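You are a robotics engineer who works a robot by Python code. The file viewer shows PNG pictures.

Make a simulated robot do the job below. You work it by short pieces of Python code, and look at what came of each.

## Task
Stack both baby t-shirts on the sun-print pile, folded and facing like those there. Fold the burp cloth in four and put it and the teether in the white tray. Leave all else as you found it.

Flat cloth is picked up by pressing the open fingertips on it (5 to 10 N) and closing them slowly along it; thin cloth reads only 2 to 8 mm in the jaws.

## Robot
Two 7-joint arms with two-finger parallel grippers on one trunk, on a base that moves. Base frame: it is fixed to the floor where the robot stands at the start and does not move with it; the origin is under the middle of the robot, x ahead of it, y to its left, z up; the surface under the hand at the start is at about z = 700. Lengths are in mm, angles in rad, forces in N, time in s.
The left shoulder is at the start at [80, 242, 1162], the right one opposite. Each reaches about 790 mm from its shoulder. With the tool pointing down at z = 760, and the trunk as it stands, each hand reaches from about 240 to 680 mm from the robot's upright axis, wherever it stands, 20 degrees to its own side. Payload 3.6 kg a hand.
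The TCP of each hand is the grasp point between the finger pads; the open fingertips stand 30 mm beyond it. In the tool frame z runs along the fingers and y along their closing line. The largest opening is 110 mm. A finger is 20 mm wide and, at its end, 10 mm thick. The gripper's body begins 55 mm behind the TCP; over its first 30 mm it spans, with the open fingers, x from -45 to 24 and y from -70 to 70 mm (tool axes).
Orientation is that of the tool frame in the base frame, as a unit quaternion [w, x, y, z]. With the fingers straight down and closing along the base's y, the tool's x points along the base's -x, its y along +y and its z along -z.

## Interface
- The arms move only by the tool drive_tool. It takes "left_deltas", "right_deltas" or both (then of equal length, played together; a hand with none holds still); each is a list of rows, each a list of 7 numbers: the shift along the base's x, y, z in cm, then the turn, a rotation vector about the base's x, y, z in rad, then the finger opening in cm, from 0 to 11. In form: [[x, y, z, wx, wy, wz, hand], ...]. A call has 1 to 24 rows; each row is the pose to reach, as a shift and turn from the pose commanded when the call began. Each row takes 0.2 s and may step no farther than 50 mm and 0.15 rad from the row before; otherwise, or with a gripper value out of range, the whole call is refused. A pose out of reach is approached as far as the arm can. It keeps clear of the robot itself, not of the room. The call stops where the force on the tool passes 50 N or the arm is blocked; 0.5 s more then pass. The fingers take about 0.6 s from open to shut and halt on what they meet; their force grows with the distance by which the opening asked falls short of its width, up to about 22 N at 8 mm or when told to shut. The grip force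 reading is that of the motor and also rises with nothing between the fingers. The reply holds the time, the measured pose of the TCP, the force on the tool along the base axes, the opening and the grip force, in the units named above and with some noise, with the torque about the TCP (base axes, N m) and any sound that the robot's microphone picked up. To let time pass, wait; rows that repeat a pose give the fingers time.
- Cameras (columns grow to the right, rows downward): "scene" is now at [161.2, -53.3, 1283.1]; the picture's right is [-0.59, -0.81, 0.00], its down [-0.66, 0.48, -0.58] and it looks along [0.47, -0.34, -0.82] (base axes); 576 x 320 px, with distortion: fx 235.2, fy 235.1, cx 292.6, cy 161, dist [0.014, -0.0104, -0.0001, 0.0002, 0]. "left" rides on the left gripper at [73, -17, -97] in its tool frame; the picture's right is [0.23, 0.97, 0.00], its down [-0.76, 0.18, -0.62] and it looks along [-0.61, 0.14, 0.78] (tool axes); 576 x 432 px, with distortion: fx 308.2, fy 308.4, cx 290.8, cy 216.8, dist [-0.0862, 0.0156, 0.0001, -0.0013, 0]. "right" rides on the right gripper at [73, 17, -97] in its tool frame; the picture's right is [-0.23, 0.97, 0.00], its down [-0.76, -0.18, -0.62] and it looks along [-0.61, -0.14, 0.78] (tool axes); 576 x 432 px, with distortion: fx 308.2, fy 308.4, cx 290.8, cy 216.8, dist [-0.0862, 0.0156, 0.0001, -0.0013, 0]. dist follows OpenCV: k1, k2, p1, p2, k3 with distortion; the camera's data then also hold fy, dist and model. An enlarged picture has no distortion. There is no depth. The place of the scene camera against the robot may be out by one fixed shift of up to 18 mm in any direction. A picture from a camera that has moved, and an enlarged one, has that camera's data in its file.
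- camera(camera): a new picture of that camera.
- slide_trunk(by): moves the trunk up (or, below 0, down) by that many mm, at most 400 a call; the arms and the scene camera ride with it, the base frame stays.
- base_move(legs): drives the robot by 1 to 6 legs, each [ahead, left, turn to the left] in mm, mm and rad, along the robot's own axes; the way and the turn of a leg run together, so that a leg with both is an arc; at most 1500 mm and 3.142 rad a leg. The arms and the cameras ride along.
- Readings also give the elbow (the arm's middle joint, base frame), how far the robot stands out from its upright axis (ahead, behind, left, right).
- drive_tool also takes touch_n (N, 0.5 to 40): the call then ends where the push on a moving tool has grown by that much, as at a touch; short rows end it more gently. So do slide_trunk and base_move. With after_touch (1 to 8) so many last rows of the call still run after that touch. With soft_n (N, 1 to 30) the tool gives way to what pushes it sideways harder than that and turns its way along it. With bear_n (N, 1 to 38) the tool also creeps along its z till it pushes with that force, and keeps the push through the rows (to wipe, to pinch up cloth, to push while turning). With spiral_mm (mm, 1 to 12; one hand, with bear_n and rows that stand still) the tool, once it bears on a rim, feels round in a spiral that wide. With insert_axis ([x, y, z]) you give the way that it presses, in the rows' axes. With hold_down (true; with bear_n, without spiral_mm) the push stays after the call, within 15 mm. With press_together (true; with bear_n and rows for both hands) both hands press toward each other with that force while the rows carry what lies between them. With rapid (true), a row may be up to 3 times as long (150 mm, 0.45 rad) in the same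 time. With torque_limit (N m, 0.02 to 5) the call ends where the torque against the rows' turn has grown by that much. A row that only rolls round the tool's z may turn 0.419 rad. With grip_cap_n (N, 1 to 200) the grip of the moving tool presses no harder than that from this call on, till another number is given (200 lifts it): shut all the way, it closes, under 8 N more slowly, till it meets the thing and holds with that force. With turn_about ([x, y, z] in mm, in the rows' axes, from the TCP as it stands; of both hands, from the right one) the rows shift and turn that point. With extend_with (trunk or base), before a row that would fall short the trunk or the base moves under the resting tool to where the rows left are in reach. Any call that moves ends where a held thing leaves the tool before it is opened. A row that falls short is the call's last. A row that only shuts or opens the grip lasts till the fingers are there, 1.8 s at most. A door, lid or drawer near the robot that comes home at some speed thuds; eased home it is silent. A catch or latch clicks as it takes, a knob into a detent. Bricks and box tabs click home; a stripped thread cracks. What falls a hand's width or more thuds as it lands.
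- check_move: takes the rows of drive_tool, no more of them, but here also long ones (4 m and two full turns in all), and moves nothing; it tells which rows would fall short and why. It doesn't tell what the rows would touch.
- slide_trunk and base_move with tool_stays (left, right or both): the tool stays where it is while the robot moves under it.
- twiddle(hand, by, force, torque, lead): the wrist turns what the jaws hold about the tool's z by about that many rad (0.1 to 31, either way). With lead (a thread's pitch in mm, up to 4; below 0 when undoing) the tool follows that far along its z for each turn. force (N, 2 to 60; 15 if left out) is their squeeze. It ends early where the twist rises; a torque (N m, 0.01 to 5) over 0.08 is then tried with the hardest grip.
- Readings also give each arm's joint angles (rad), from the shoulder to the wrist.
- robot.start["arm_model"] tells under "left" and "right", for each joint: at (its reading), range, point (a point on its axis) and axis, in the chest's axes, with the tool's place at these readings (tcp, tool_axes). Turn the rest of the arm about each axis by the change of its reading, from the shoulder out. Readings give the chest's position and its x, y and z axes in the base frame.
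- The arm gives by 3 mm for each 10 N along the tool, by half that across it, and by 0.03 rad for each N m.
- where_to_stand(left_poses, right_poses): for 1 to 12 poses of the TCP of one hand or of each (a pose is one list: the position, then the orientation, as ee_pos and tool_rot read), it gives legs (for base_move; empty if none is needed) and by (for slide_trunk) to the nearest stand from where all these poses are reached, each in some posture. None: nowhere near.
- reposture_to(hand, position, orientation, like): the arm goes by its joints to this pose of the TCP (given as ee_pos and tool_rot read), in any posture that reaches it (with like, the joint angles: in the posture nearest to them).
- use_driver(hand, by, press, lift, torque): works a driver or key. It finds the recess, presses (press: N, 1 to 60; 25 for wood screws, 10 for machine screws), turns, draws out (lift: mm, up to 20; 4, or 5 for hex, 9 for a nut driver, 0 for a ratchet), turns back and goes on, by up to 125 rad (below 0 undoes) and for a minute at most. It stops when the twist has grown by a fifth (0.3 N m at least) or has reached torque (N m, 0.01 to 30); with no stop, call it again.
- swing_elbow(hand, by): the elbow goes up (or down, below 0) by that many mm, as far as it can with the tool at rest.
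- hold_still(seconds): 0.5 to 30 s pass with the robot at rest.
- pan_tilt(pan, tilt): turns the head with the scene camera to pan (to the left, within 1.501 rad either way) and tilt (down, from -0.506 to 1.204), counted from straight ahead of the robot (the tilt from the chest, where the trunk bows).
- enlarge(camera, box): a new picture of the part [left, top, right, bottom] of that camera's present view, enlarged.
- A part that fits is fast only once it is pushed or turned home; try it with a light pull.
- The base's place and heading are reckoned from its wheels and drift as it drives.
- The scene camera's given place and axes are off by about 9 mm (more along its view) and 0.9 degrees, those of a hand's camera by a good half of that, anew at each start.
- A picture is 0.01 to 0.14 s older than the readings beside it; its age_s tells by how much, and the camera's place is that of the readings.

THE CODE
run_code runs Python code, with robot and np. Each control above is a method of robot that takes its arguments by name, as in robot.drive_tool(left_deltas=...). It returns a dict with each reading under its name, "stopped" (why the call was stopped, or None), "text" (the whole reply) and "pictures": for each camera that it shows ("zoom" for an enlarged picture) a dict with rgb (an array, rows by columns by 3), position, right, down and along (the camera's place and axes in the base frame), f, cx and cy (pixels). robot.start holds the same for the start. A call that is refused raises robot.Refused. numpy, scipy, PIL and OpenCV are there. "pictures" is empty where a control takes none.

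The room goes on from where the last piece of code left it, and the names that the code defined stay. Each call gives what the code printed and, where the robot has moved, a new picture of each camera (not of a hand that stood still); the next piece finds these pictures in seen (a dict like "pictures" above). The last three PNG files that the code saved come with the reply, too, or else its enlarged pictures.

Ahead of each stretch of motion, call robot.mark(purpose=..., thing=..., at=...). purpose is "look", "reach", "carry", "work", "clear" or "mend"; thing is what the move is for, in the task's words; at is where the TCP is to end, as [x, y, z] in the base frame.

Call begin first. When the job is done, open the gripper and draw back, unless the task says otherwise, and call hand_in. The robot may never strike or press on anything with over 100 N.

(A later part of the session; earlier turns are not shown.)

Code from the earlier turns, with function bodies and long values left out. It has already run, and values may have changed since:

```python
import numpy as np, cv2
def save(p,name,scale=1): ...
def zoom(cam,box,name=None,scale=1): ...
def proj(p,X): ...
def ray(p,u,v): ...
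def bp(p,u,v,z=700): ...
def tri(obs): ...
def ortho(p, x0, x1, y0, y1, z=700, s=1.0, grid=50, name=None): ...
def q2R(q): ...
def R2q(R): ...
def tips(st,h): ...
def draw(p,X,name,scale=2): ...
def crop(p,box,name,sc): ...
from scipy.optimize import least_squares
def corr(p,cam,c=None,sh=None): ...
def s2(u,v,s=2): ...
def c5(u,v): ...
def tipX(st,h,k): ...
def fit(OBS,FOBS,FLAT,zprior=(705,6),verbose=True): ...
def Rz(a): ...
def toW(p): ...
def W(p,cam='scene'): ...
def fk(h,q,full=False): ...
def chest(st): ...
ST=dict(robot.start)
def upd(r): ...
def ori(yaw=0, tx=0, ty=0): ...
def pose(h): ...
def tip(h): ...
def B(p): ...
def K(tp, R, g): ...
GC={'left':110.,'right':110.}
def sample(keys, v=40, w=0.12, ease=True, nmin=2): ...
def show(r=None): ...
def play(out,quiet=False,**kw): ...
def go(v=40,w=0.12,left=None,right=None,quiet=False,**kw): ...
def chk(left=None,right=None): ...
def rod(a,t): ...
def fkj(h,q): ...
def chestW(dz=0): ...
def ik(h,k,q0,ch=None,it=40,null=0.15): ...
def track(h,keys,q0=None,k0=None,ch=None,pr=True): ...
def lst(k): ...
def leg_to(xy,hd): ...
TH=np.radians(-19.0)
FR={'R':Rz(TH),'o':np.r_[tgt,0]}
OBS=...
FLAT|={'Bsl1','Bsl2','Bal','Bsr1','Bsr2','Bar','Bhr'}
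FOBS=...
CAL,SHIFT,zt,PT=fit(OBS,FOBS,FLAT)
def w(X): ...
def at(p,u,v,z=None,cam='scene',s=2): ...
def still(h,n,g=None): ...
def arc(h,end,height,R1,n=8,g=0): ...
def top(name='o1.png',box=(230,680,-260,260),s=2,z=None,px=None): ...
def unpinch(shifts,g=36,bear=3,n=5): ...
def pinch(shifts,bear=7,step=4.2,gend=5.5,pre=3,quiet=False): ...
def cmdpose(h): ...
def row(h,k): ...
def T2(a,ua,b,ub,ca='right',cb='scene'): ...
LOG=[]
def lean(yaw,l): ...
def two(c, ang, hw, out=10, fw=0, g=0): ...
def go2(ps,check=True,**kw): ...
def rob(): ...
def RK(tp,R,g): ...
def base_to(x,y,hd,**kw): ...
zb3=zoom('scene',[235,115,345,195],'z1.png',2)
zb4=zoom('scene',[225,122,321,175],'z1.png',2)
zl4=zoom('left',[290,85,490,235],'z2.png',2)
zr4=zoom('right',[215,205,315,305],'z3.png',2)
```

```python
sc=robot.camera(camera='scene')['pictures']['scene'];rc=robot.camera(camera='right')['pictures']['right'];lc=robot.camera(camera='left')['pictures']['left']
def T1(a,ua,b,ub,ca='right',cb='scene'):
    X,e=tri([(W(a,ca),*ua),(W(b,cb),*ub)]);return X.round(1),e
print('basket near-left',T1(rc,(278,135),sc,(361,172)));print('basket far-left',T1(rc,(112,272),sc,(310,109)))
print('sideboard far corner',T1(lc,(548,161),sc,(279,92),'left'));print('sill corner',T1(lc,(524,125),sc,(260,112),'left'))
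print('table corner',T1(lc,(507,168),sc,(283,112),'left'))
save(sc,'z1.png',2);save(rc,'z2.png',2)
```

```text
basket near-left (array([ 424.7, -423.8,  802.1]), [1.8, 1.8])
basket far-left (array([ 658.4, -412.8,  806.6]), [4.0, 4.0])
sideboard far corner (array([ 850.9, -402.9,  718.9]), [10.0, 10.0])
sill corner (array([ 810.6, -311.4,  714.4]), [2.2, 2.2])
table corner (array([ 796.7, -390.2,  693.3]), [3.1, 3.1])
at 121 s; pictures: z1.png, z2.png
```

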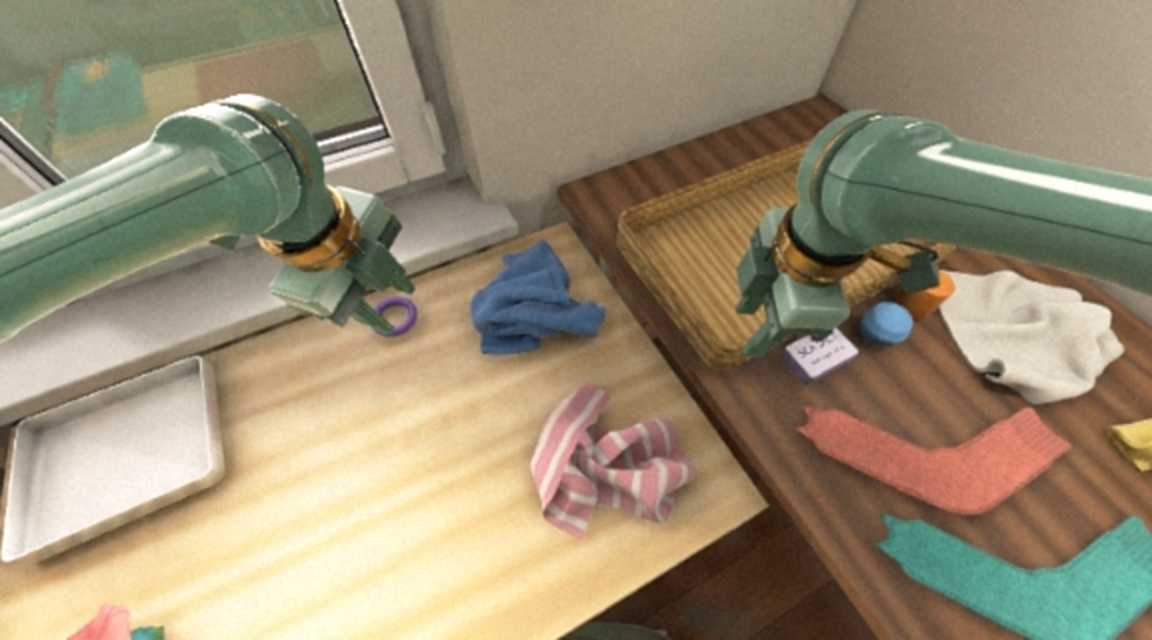

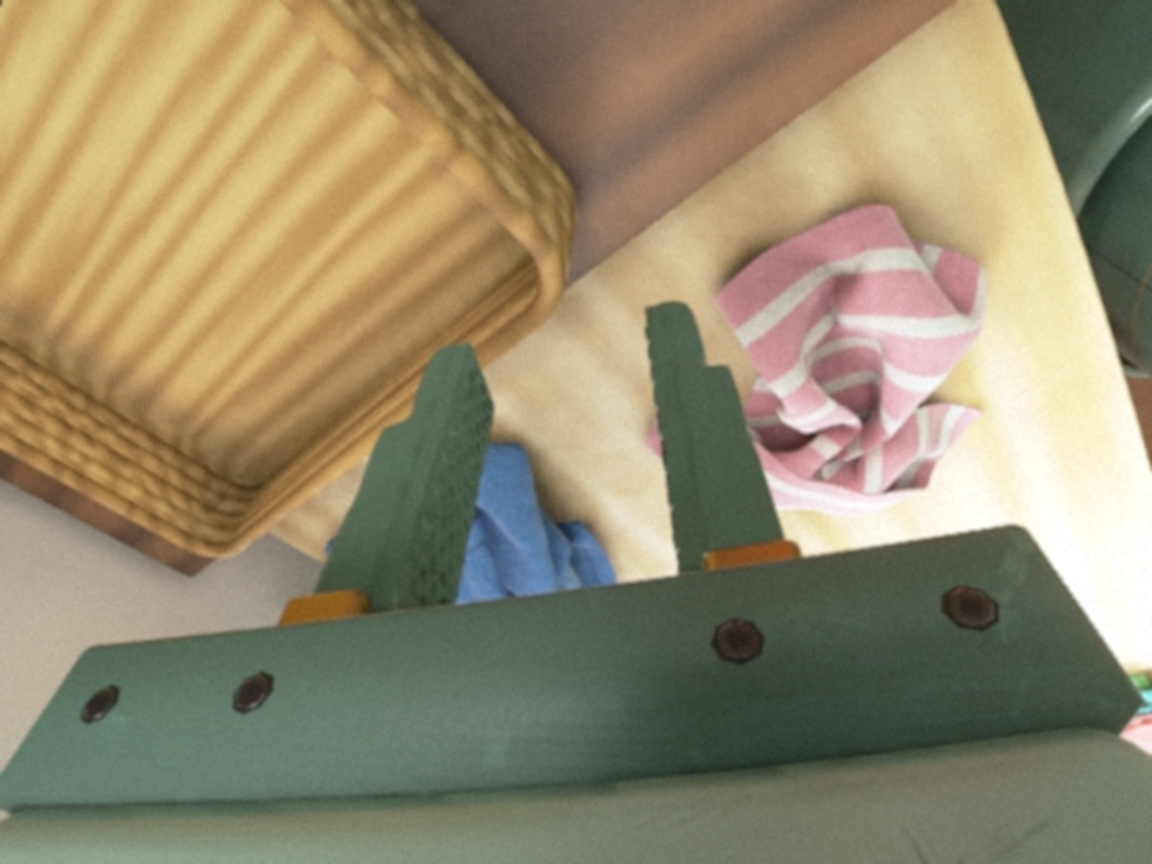

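```python
RA=lean(-187,np.array([-20,2.6,0]))
Lk=[K([650,-220,820],lean(-165,np.array([-18,3,0])),40),K([668,-300,765],RA,40)]
Rk=[K([440,-375,845],lean(50,np.array([-10,0,0])),40),K([490,-335,790],lean(25,np.array([-18,0,0])),40)]
track('left',Lk+[K([668,-300,712],RA,40)]);r=chk(Lk,Rk)
robot.mark(purpose="reach",thing="blue baby t-shirt, top hem corner",at=B([660,-300,745]))
if 'every row' in r['text']: r=go(v=35,w=0.12,left=Lk,right=Rk)
```

```text
left [ 650. -220.  820.] err 0 [ 1.24  0.38 -1.29  1.54  1.41 -1.9  -0.74] elb [ 547.   79. 1026.] wr [ 582. -209. 1029.]
left [ 668. -300.  765.] err 0 [ 1.25  0.06 -1.37  1.    1.21 -1.61 -1.35] elb [ 513.  -16. 1021.] wr [ 593. -290.  972.]
left [ 668. -300.  712.] err 0 [ 1.19 -0.02 -1.4   0.8   1.11 -1.41 -1.46] elb [ 494.  -32. 1005.] wr [ 593. -290.  919.]
every row is in reach
left tip [ 668.1 -300.2  764.8] z [ 0.34 -0.04 -0.94] gap 38.8 grip 0.1 F [-0.   0.1 -0.2] q [ 1.25  0.05 -1.35  1.    1.2  -1.61 -1.35]
right tip [ 490.  -335.1  789.9] z [ 0.31 -0.   -0.95] gap 39.6 grip 0.1 F [-0.4 -0.4  0.7] q [ 1.25  0.51 -1.52  1.87  1.32 -1.58  0.98]
t 123.4 stopped None
["left joints allow a turn about the tool's z of: [1.571, -4.887]", "right joints allow a turn about the tool's z of: [2.094, -4.014]"]
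at 123 s; pictures: scene, right, left
```

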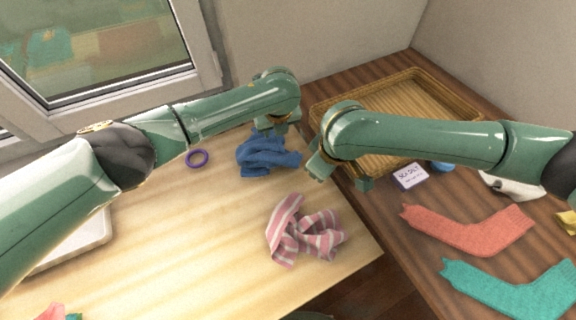

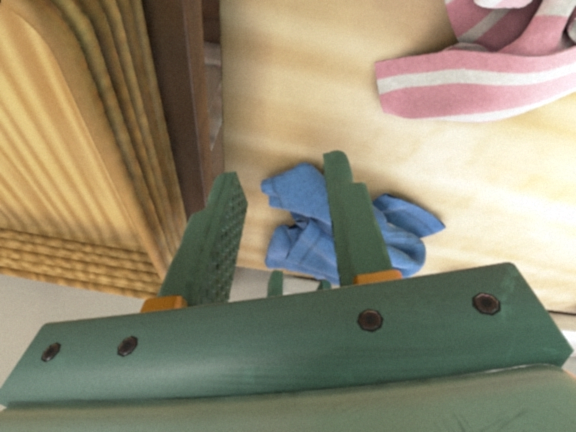

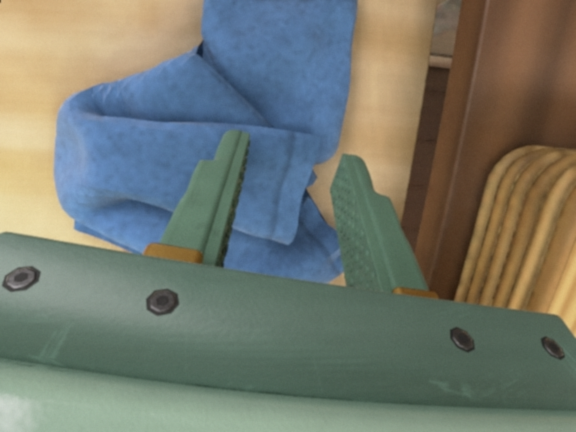

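```python
LOG.append((dict(ST),dict(seen)))
zl5=zoom('left',[220,100,400,290],'z1.png',2)
zr5=zoom('right',[230,150,390,290],'z2.png',2)
zb5=zoom('scene',[225,122,321,175],'z3.png',2)
```

```text
at 123 s; pictures: z1.png, z2.png, z3.png
```

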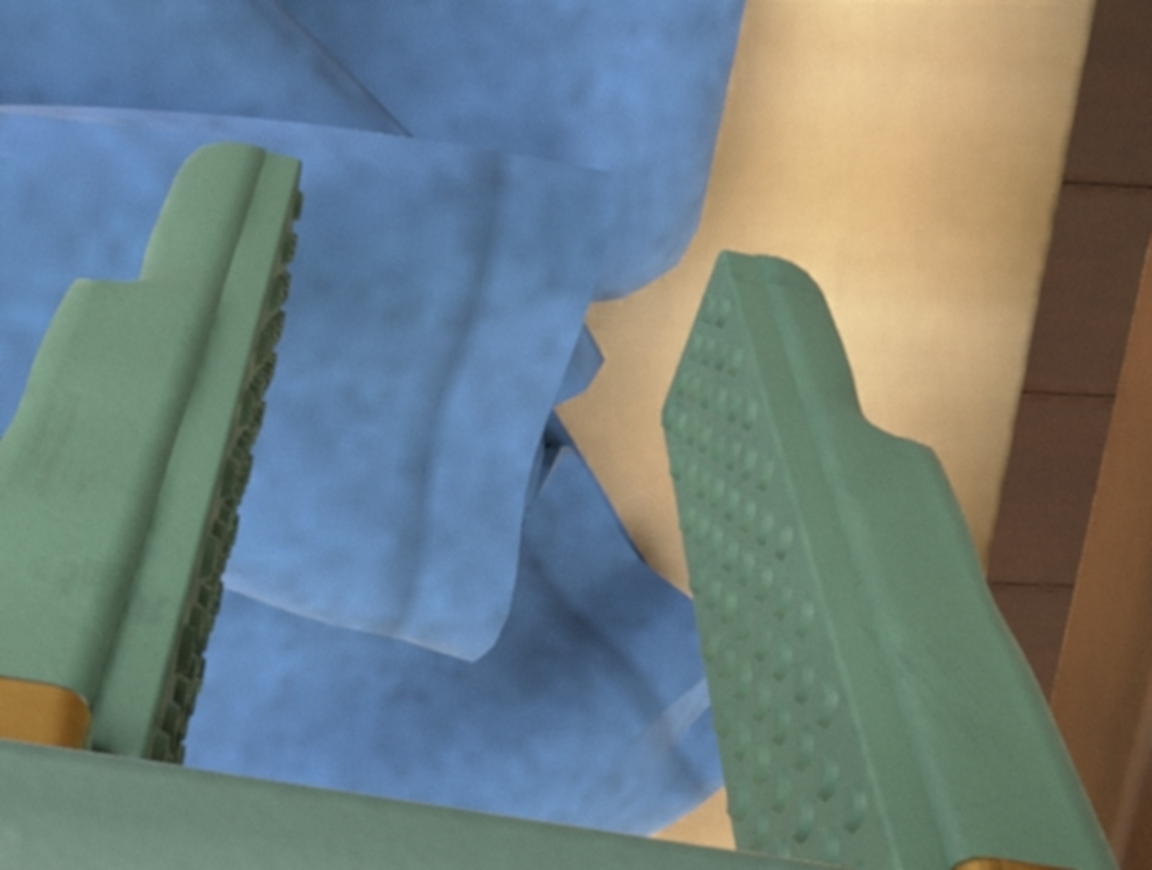

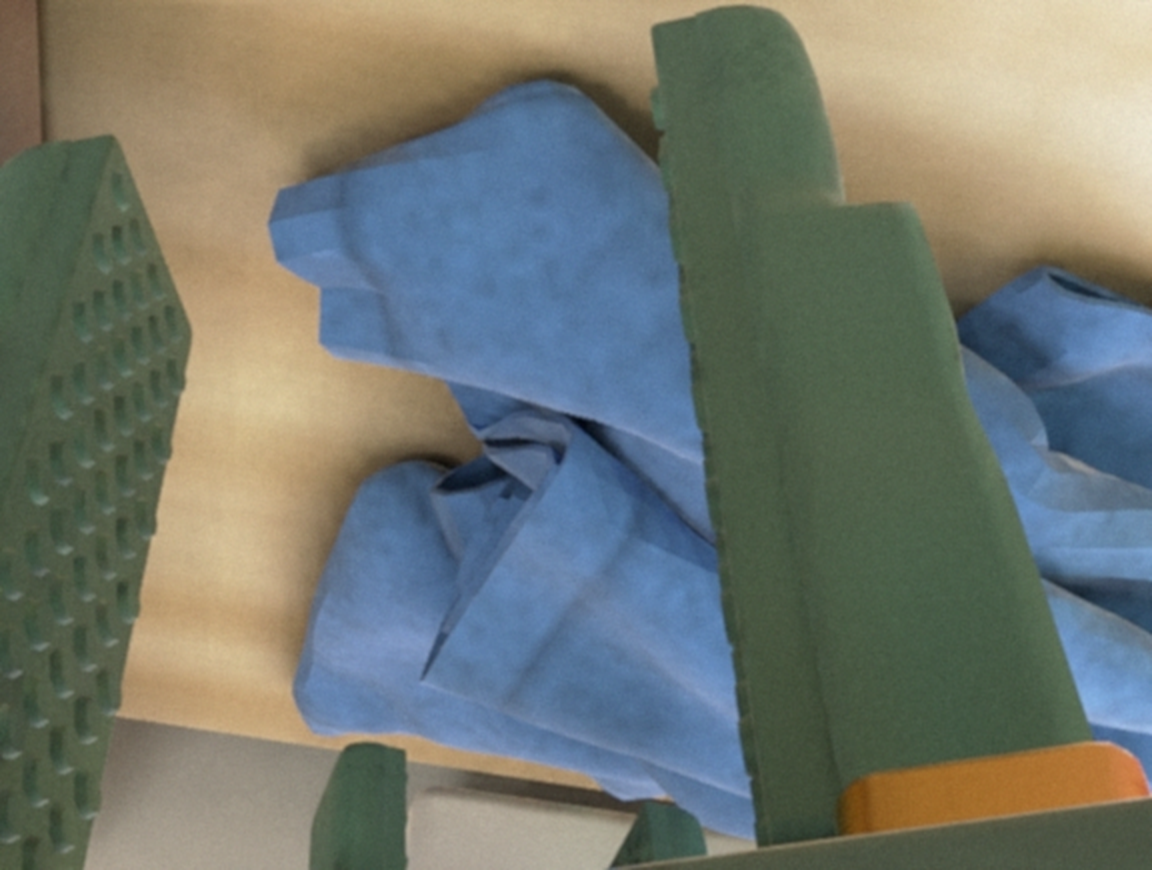

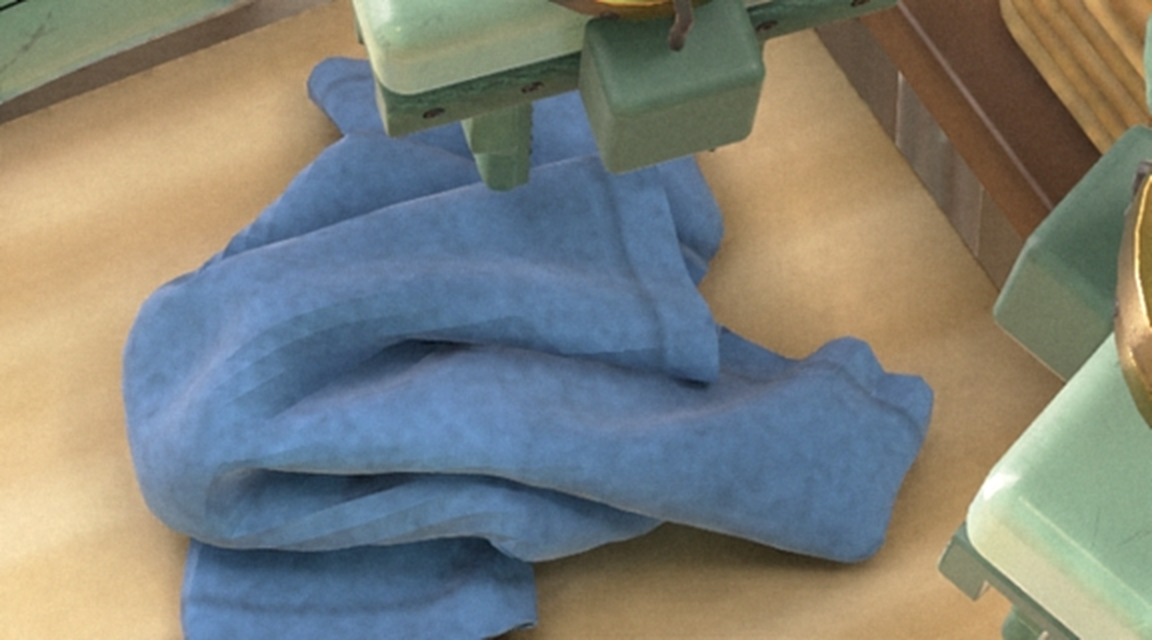

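```python
print('A l-s',T2(zl5,(609,172),zb4,(646,146),'left'),'l-r',T2(zl5,(609,172),zr5,(422,681),'left','right'),'r-s',T2(zr5,(422,681),zb4,(646,146)))
print('hem loop',T2(zl5,(476,660),zb5,(712,382),'left'),T2(zr5,(570,425),zb5,(712,382)))
print('collar tip',T2(zl5,(605,360),zr5,(433,487),'left','right'))
print('shoulder',T2(zl5,(692,240),zb5,(720,245),'left'))
print('h3',T2(zr5,(270,222),zb5,(932,392)),'h2',T2(zr5,(322,345),zb5,(845,338)))
for z in(725,730,735):print(z,at(zl5,609,172,z,'left'),at(zl5,590,300,z,'left'),at(zl5,300,122,z,'left'))
```

```text
A l-s (array([ 677.9, -318.2,  731.4]), [3.0, 3.0]) l-r (array([ 678.2, -308.8,  742.8]), [4.5, 4.5]) r-s (array([ 656.6, -310.4,  754.5]), [3.7, 3.7])
hem loop (array([ 610.3, -306.4,  721.3]), [0.7, 0.7]) (array([ 596. , -299.9,  740.3]), [2.2, 2.2])
collar tip (array([ 652.7, -314.2,  719.1]), [5.3, 5.3])
shoulder (array([ 667.6, -335.5,  693.9]), [0.7, 0.7])
h3 (array([ 574.4, -346.6,  732.1]), [3.5, 3.5]) h2 (array([ 598.4, -336. ,  732.4]), [2.7, 2.7])
725 [ 678.1 -316.2  725. ] [ 662.3 -315.6  725. ] [ 680.9 -278.3  725. ]
730 [ 678.4 -315.4  730. ] [ 663.1 -314.8  730. ] [ 681.1 -278.6  730. ]
735 [ 678.7 -314.6  735. ] [ 663.8 -314.   735. ] [ 681.3 -278.8  735. ]
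at 123 s; pictures: none, as the robot has not moved
```

```python
print(len(LOG))
def blob(p,uv,rad,kind):
    im=cv2.GaussianBlur(p['rgb'],(0,0),0.7);hsv=cv2.cvtColor(im,cv2.COLOR_RGB2HSV)
    m={'purple':(hsv[...,0]>120)&(hsv[...,0]<150)&(hsv[...,1]>70)}[kind]
    yy,xx=np.mgrid[:m.shape[0],:m.shape[1]];m=m&((xx-uv[0])**2+(yy-uv[1])**2<rad**2)
    pts=np.argwhere(m)[:,::-1].astype(np.float32);h=cv2.convexHull(pts);M=cv2.moments(h);return (M['m10']/M['m00'],M['m01']/M['m00'])
for i,(s,p) in enumerate(LOG): print(i,s['time'],list(p))
a=LOG[1][1];b=LOG[3][1]
save(np.vstack([np.hstack([a['right']['rgb'],a['left']['rgb']]),np.hstack([b['right']['rgb'],b['left']['rgb']])]),'z1.png')
save(b['scene'],'z2.png',2)
```

```text
6
0 60.0 ['scene', 'right', 'left']
1 76.6 ['scene', 'right', 'left']
2 94.3 ['scene', 'right', 'left']
3 105.4 ['scene', 'right', 'left']
4 121.0 ['scene', 'right', 'left']
5 123.4 ['scene', 'right', 'left']
at 123 s; pictures: z1.png, z2.png
```

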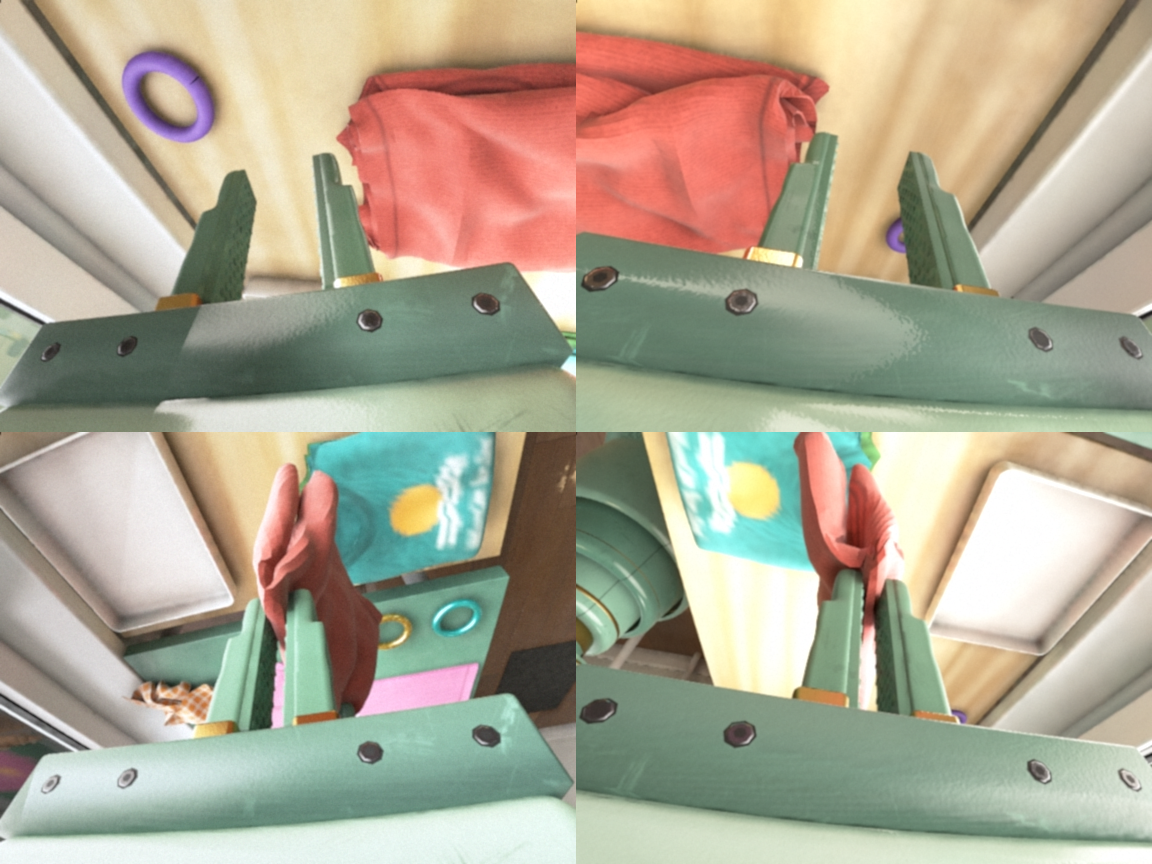

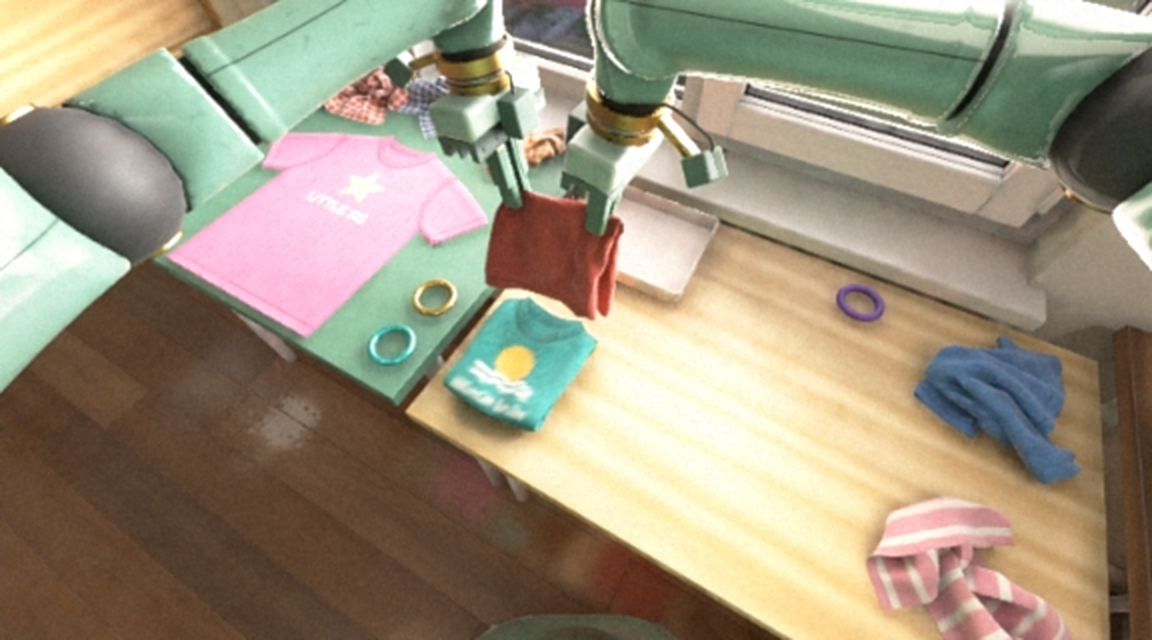

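```python
a=LOG[1][1];b=LOG[3][1];c5_=LOG[5][1]
OBS2=OBS+[('Cte',a['right'],'right',blob(a['right'],(168,96),70,'purple'),2),('Cte',a['scene'],'scene',blob(a['scene'],(313,120),15,'purple'),.4),
('Dtq',b['right'],'right',(456.5,186.5),1),('Dtq',b['scene'],'scene',s2(391,345),.4),
('Dsun',b['right'],'right',(414,79),2),('Dsun',b['left'],'left',(178,58),2),('Dsun',b['scene'],'scene',s2(515,362),.5),
('Dpk',b['right'],'right',(479,230),1),('Dpk',b['scene'],'scene',s2(309,336),.5),
('Dgc',b['right'],'right',(503,134),1),('Dgc',b['scene'],'scene',s2(393,399),.7),
('EA',zl5,'left',s2(609,172),3),('EA',zb4,'scene',s2(646,146),3),('EA',zr5,'right',s2(422,681),2),('EA',zl4,'left',s2(762,680),3),
('Ecuff',zl4,'left',s2(152,609),2),('Ecuff',zb4,'scene',s2(537,626),2),('Ecuff',zr4,'right',s2(798,476),4),('Ecuff',zr5,'right',s2(1044,268),3),
('Ecuff2',zl4,'left',s2(73,266),2),('Ecuff2',zb3,'scene',s2(185,492),2),('Ecuff2',c5_['right'],'right',(445,228),1),
('Efar',zl4,'left',s2(1110,406),2),('Efar',zb3,'scene',s2(430,39),2),
('Ecol',zl5,'left',s2(605,360),3),('Ecol',zr5,'right',s2(433,487),3),
('Eh3',zr5,'right',s2(270,222),4),('Eh3',zb5,'scene',s2(932,392),4)]
ZK={'Cte':(706,2),'Ecuff':(704,3),'Ecuff2':(704,3),'Efar':(705,4)}
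def fit2(OBS,FOBS):
    names=sorted({o[0] for o in OBS})
    X0=np.array([bp(*[(o[1],*o[3]) for o in OBS if o[0]==n][0],705) for n in names])
    key=lambda p,cam:(cam,tuple(np.round(p['position']/4)))
    keys=sorted({key(o[1],o[2]) for o in OBS if o[2]!='scene'});nk=len(keys)
    def unpack(v): return {'scene':v[:6],'left':v[6:12],'right':v[12:18]},v[18:21],v[21],v[22:22+6*nk].reshape(-1,6),v[22+6*nk:].reshape(-1,3)
    def res(v):
        C,sh,zt,E,X=unpack(v); r=[]
        for n,p,cam,uv,s in OBS:
            q=corr(p,cam,C[cam],sh); i=names.index(n)
            if cam!='scene':
                e=E[keys.index(key(p,cam))];Q=rod(np.array([1.,0,0]),e[3])@rod(np.array([0,1.,0]),e[4])@rod(np.array([0,0,1.]),e[5]);q['position']=q['position']+e[:3]
                for k in('right','down','along'):q[k]=Q@q[k]
            d=np.linalg.norm(X[i]-q['position']);r+=list((proj(q,X[i])[0]-uv)/np.hypot(s,0.5*p['f']/d))
        for st,h,k,p,cam,uv,s in FOBS:
            q=corr(p,cam,C[cam],sh); Xt=tipX(st,h,k); d=np.linalg.norm(Xt-q['position'])
            r+=list((proj(q,Xt)[0]-uv)/np.hypot(s,(2.5 if cam=='scene' else 0.5)*p['f']/d))
        for i,n in enumerate(names):
            if n in FLAT: r.append((X[i,2]-zt)/1.5)
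            if n in ZK: r.append((X[i,2]-ZK[n][0])/ZK[n][1])
        r.append((zt-704.5)/1.5)
        r+=list(C['scene']/np.array([6,6,9,.014,.014,.014]))+list(sh/8)
        for h in('left','right'): r+=list(C[h]/np.array([4,4,7,.01,.01,.01]))
        r+=list((E/np.array([2.5,2.5,2.5,.006,.006,.006])).ravel())
        return np.array(r)
    v0=np.r_[CAL['scene'],CAL['left'],CAL['right'],SHIFT,704,np.zeros(6*nk),X0.ravel()]
    o=least_squares(res,v0,x_scale='jac',loss='soft_l1',max_nfev=40); C,sh,zt,E,X=unpack(o.x)
    print(C,sh,zt,o.cost,len(o.fun));print([(k[0],e[:3].round(1),e[3:].round(3)) for k,e in zip(keys,E)])
    print({n:w(x).round(0) for n,x in zip(names,X) if n[0] in'CDE'})
    print([(OBS[i//2][0],OBS[i//2][2],round(x,1)) for i,x in enumerate(o.fun[:2*len(OBS)]) if abs(x)>1.5]);print(o.fun[2*len(OBS):2*len(OBS)+2*len(FOBS)].round(1))
    return C,sh
CAL_old,SHIFT_old=CAL,SHIFT
Cn,shn=fit2(OBS2,FOBS)
```

```text
Traceback (most recent call last):
  File "code72", line 3, in <module>
    OBS2=OBS+[('Cte',a['right'],'right',blob(a['right'],(168,96),70,'purple'),2),('Cte',a['scene'],'scene',blob(a['scene'],(313,120),15,'purple'),.4),
                                                                                                           ~~~~^^^^^^^^^^^^^^^^^^^^^^^^^^^^^^^^^^
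  File "code71", line 7, in blob
    pts=np.argwhere(m)[:,::-1].astype(np.float32);h=cv2.convexHull(pts);M=cv2.moments(h);return (M['m10']/M['m00'],M['m01']/M['m00'])
                                                                                                 ~~~~~~~~^~~~~~~~~
ZeroDivisionError: float division by zero
at 123 s; pictures: none, as the robot has not moved
```

```python
a=LOG[1][1];b=LOG[3][1];c5_=LOG[5][1];s0=LOG[0][1]['scene']
OBS2=OBS+[('Cte',a['right'],'right',blob(a['right'],(168,96),70,'purple'),2),('Cte',s0,'scene',blob(s0,(313,120),15,'purple'),.4),
('Dtq',b['right'],'right',(456.5,186.5),1),('Dtq',b['scene'],'scene',s2(391,345),.4),
('Dsun',b['right'],'right',(414,79),2),('Dsun',b['left'],'left',(178,58),2),('Dsun',b['scene'],'scene',s2(515,362),.5),
('Dpk',b['right'],'right',(479,230),1),('Dpk',b['scene'],'scene',s2(309,336),.5),
('Dgc',b['right'],'right',(503,134),1),('Dgc',b['scene'],'scene',s2(393,399),.7),
('EA',zl5,'left',s2(609,172),3),('EA',zb4,'scene',s2(646,146),3),('EA',zr5,'right',s2(422,681),2),('EA',zl4,'left',s2(762,680),3),
('Ecuff',zl4,'left',s2(152,609),2),('Ecuff',zb4,'scene',s2(537,626),2),('Ecuff',zr4,'right',s2(798,476),4),('Ecuff',zr5,'right',s2(1044,268),3),
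('Ecuff2',zl4,'left',s2(73,266),2),('Ecuff2',zb3,'scene',s2(185,492),2),('Ecuff2',c5_['right'],'right',(445,228),1),
('Efar',zl4,'left',s2(1110,406),2),('Efar',zb3,'scene',s2(430,39),2),
('Ecol',zl5,'left',s2(605,360),3),('Ecol',zr5,'right',s2(433,487),3),
('Eh3',zr5,'right',s2(270,222),4),('Eh3',zb5,'scene',s2(932,392),4)]
ZK={'Cte':(706,2),'Ecuff':(704,3),'Ecuff2':(704,3),'Efar':(705,4)}
def fit2(OBS,FOBS):
    names=sorted({o[0] for o in OBS})
    X0=np.array([bp(*[(o[1],*o[3]) for o in OBS if o[0]==n][0],705) for n in names])
    key=lambda p,cam:(cam,tuple(np.round(p['position']/4)))
    keys=sorted({key(o[1],o[2]) for o in OBS if o[2]!='scene'});nk=len(keys)
    def unpack(v): return {'scene':v[:6],'left':v[6:12],'right':v[12:18]},v[18:21],v[21],v[22:22+6*nk].reshape(-1,6),v[22+6*nk:].reshape(-1,3)
    def res(v):
        C,sh,zt,E,X=unpack(v); r=[]
        for n,p,cam,uv,s in OBS:
            q=corr(p,cam,C[cam],sh); i=names.index(n)
            if cam!='scene':
                e=E[keys.index(key(p,cam))];Q=rod(np.array([1.,0,0]),e[3])@rod(np.array([0,1.,0]),e[4])@rod(np.array([0,0,1.]),e[5]);q['position']=q['position']+e[:3]
                for k in('right','down','along'):q[k]=Q@q[k]
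            d=np.linalg.norm(X[i]-q['position']);r+=list((proj(q,X[i])[0]-uv)/np.hypot(s,0.5*p['f']/d))
        for st,h,k,p,cam,uv,s in FOBS:
            q=corr(p,cam,C[cam],sh); Xt=tipX(st,h,k); d=np.linalg.norm(Xt-q['position'])
            r+=list((proj(q,Xt)[0]-uv)/np.hypot(s,(2.5 if cam=='scene' else 0.5)*p['f']/d))
        for i,n in enumerate(names):
            if n in FLAT: r.append((X[i,2]-zt)/1.5)
            if n in ZK: r.append((X[i,2]-ZK[n][0])/ZK[n][1])
        r.append((zt-704.5)/1.5)
        r+=list(C['scene']/np.array([6,6,9,.014,.014,.014]))+list(sh/8)
        for h in('left','right'): r+=list(C[h]/np.array([4,4,7,.01,.01,.01]))
        r+=list((E/np.array([2.5,2.5,2.5,.006,.006,.006])).ravel())
        return np.array(r)
    v0=np.r_[CAL['scene'],CAL['left'],CAL['right'],SHIFT,704,np.zeros(6*nk),X0.ravel()]
    o=least_squares(res,v0,x_scale='jac',loss='soft_l1',max_nfev=30); C,sh,zt,E,X=unpack(o.x)
    print(C,sh,zt,o.cost,len(o.fun));print([(k[0],e[:3].round(1),e[3:].round(3)) for k,e in zip(keys,E)])
    print({n:w(x).round(0) for n,x in zip(names,X) if n[0] in'CDE'})
    print([(OBS[i//2][0],OBS[i//2][2],round(x,1)) for i,x in enumerate(o.fun[:2*len(OBS)]) if abs(x)>1.5]);print(o.fun[2*len(OBS):2*len(OBS)+2*len(FOBS)].round(1))
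    return C,sh
CAL_old,SHIFT_old=CAL,SHIFT
Cn,shn=fit2(OBS2,FOBS)
```

```text
{'scene': array([-1.403,  4.891, -6.583, -0.006,  0.004, -0.001]), 'left': array([ 0.03 ,  2.423, 12.67 , -0.   , -0.01 ,  0.001]), 'right': array([ 6.144, -2.854,  1.384,  0.001, -0.016, -0.009])} [  2.064 -11.347  -1.353] 702.6889086208519 40.7164843701474 291
[('left', array([-2.2,  0.7,  0.5]), array([0.002, 0.001, 0.001])), ('left', array([-1.4, -0.1,  0.6]), array([ 0.001,  0.002, -0.002])), ('left', array([-3.2,  0.5,  0.2]), array([ 0.001,  0.002, -0.001])), ('left', array([-1.4,  0.1,  0.5]), array([-0.   ,  0.003, -0.001])), ('left', array([-1.1,  0.7, -0.5]), array([ 0.003,  0.002, -0.001])), ('right', array([ 1.9, -0.3,  2.2]), array([-0.   , -0.004, -0.001])), ('right', array([-0.6, -2.2, -2.1]), array([-0.005,  0.005, -0.003])), ('right', array([-2.8, -5.8, -1.3]), array([-0.007,  0.006, -0.002])), ('right', array([3.6, 0.3, 1.5]), array([ 0.   , -0.009,  0.002])), ('right', array([ 2.8, -0.2, -0. ]), array([ 0.001, -0.003, -0.005])), ('right', array([ 1.7, -5.5,  1.4]), array([-0.002, -0.003, -0.003]))]
{'Cte': array([721., -76., 707.]), 'Dgc': array([248., 410., 717.]), 'Dpk': array([260., 558., 744.]), 'Dsun': array([366., 301., 739.]), 'Dtq': array([305., 459., 739.]), 'EA': array([ 675., -315.,  737.]), 'Ecol': array([ 649., -320.,  714.]), 'Ecuff': array([ 578., -242.,  703.]), 'Ecuff2': array([ 605., -165.,  707.]), 'Efar': array([ 765., -330.,  706.]), 'Eh3': array([ 592., -354.,  710.])}
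[('sr1', 'scene', np.float64(1.9)), ('sr1', 'scene', np.float64(4.5)), ('Dgc', 'scene', np.float64(2.9))]
[ 0.5 -0.2 -0.3 -0.4  0.5  2.7  1.4 -0.7 -0.5  0.4  0.5 -0.5  0.3  1.1
 -0.1 -0.6 -0.5  0.3  0.4 -0.4  0.8  1.1  0.1 -0.3  0.  -0.2  0.6 -0.6
 -0.2 -0.6  0.5  2. ]
at 123 s; pictures: none, as the robot has not moved
```

```python
CAL,SHIFT=Cn,shn;ZT=700.
print([at(zl5,609,172,735,'left'),at(zl5,590,300,733,'left')])
RA=lean(-184,np.array([-20,1.4,0]))
r=go(v=14,left=[K([666,-300,742],RA,36)],quiet=True)
r=upd(robot.drive_tool(left_deltas=[[0,0,-0.45*i,0,0,0,3.6] for i in range(1,7)],touch_n=1.0));show(r)
zl6=zoom('left',[200,60,420,260],'z1.png',2);zr6=zoom('right',[230,150,390,290],'z2.png',2)
```

```text
[array([ 678.4, -314.4,  735. ]), array([ 663.2, -314.2,  733. ])]
left tip [ 665.2 -299.5  722.1] z [ 0.34 -0.02 -0.94] gap 35.8 grip 0.1 F [-0.2 -0.3  0.3] q [ 1.2  -0.01 -1.38  0.84  1.12 -1.49 -1.37]
right tip [ 489.6 -334.8  790.4] z [ 0.31 -0.   -0.95] gap 39.6 grip 0.1 F [-0.3 -0.3  0.5] q [ 1.25  0.52 -1.52  1.87  1.32 -1.58  0.98]
t 126.2 stopped stopped in row 6 (left hand): the force on the tool changed by as much as was asked; the commanded pose now lies on the row's line, as far along as the tool got
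["left joints allow a turn about the tool's z of: [1.571, -4.887]", "stopped in row 6 (left hand): the force on the tool changed by as much as was asked; the commanded pose now lies on the row's line, as far along as the tool got"]
at 126 s; pictures: scene, left, z1.png, z2.png
```

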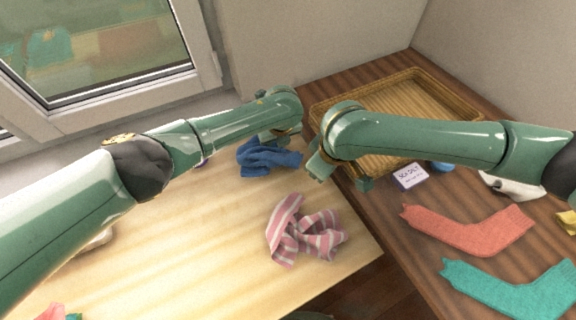

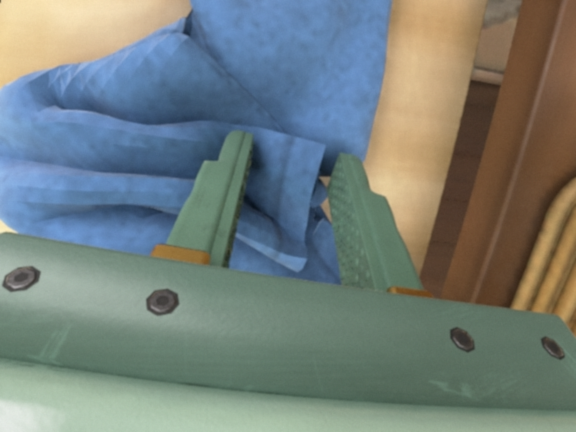

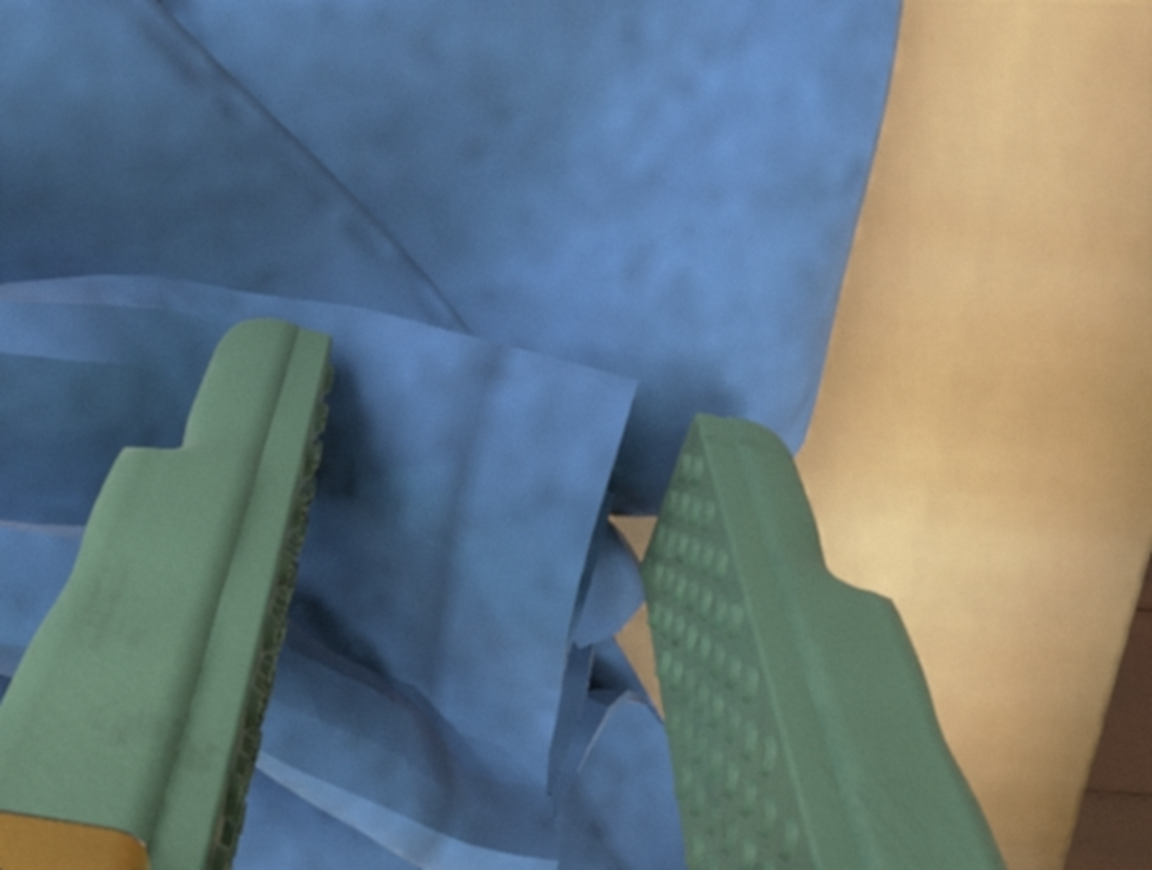

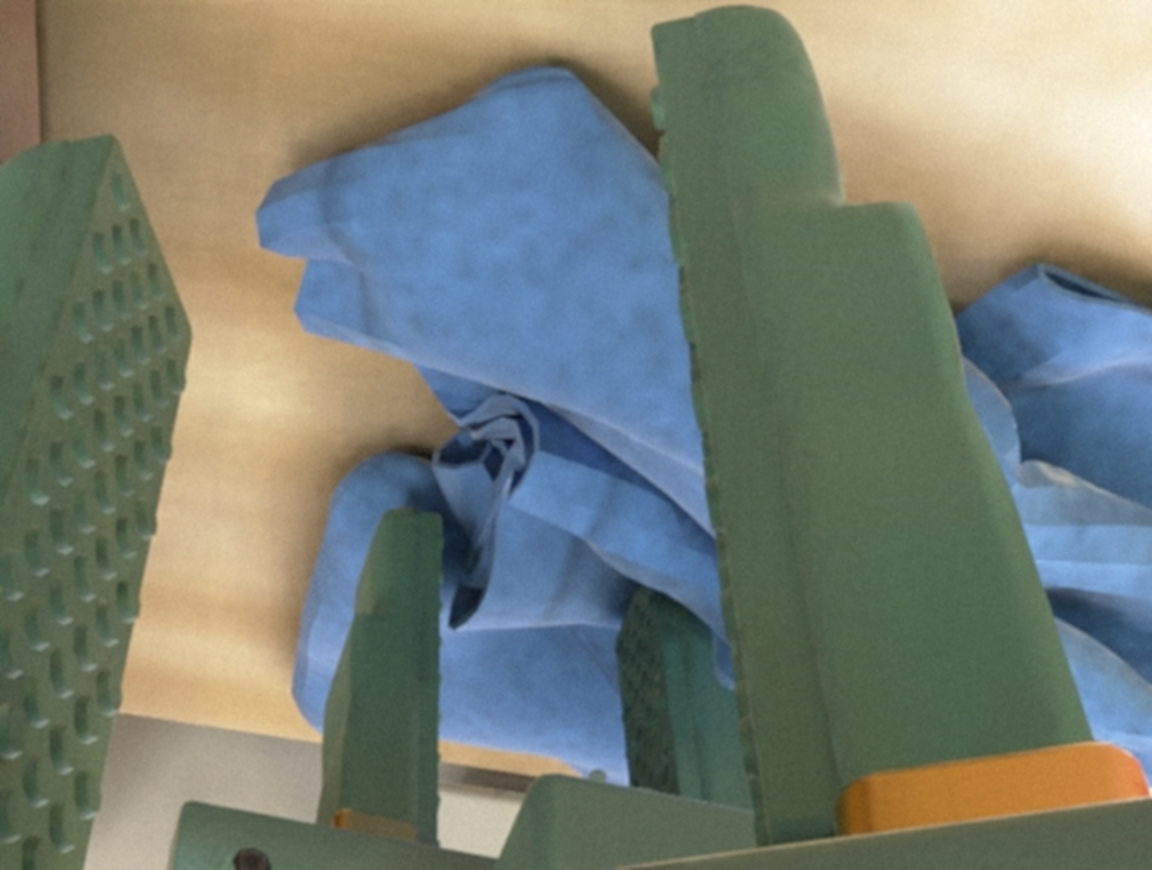

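```python
robot.mark(purpose="work",thing="blue baby t-shirt, take the top hem corner",at=B([657,-284,752]))
t0=tip('left');Rl=pose('left')[1]
rows=[row('left',K(t0+[1,(36-max(g,4))/2*0.9,0.5],Rl,g)) for g in(30,24,18,12,6,0,0)]
r=upd(robot.drive_tool(left_deltas=rows));GC['left']=0;show(r)
zl6=zoom('left',[200,60,420,260],'z1.png',1);zr6=zoom('right',[230,150,390,290],'z2.png',1)
```

```text
left tip [ 666.6 -284.9  723.1] z [ 0.34 -0.02 -0.94] gap 6.4 grip 4.8 F [-0.2 -0.4  0.3] q [ 1.18  0.05 -1.37  0.93  1.12 -1.52 -1.34]
right tip [ 489.7 -334.7  790.5] z [ 0.31 -0.   -0.95] gap 39.6 grip 0.0 F [-0.3 -0.2  0.5] q [ 1.25  0.52 -1.52  1.87  1.32 -1.58  0.98]
t 132.9 stopped None
["left joints allow a turn about the tool's z of: [1.745, -4.887]"]
at 133 s; pictures: scene, left, z1.png, z2.png
```

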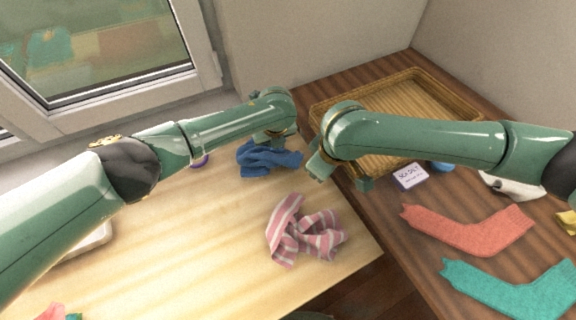

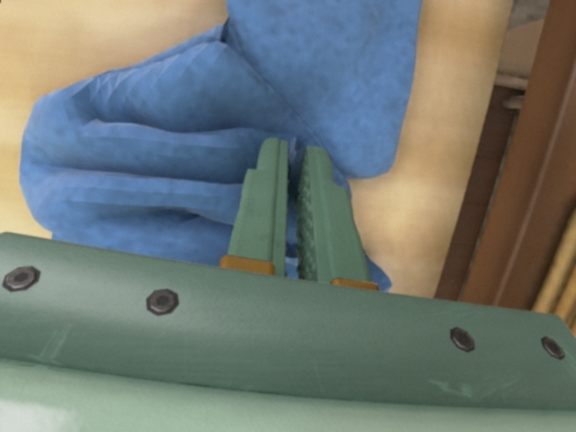

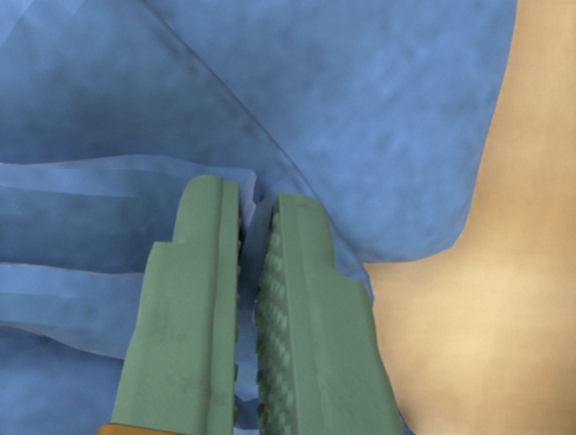

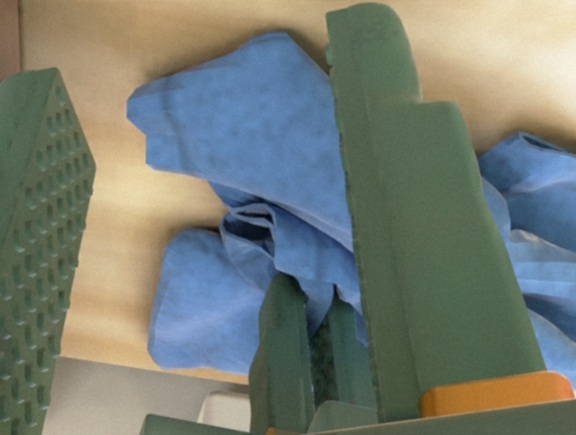

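```python
robot.mark(purpose="work",thing="blue baby t-shirt, lift the hem corner",at=B([645,-230,850]))
r=go(v=20,left=[K([664,-275,770],RA,0),K([655,-235,820],lean(-180,np.array([-18,3,0])),0)])
zb6=zoom('scene',[215,95,335,185],'z1.png',2);zr6=zoom('right',[230,130,480,310],'z2.png',2)
```

```text
left tip [ 655.2 -235.1  820.2] z [ 0.31 -0.05 -0.95] gap 6.4 grip 4.3 F [-0.1 -0.3 -0.3] q [ 1.24  0.33 -1.27  1.47  1.39 -1.9  -1.03]
right tip [ 489.6 -334.8  790.4] z [ 0.31 -0.   -0.95] gap 39.6 grip 0.0 F [-0.9 -0.2  0.5] q [ 1.25  0.52 -1.52  1.87  1.32 -1.58  0.98]
t 134.8 stopped None
["left joints allow a turn about the tool's z of: [1.92, -4.712]"]
at 135 s; pictures: scene, left, z1.png, z2.png
```

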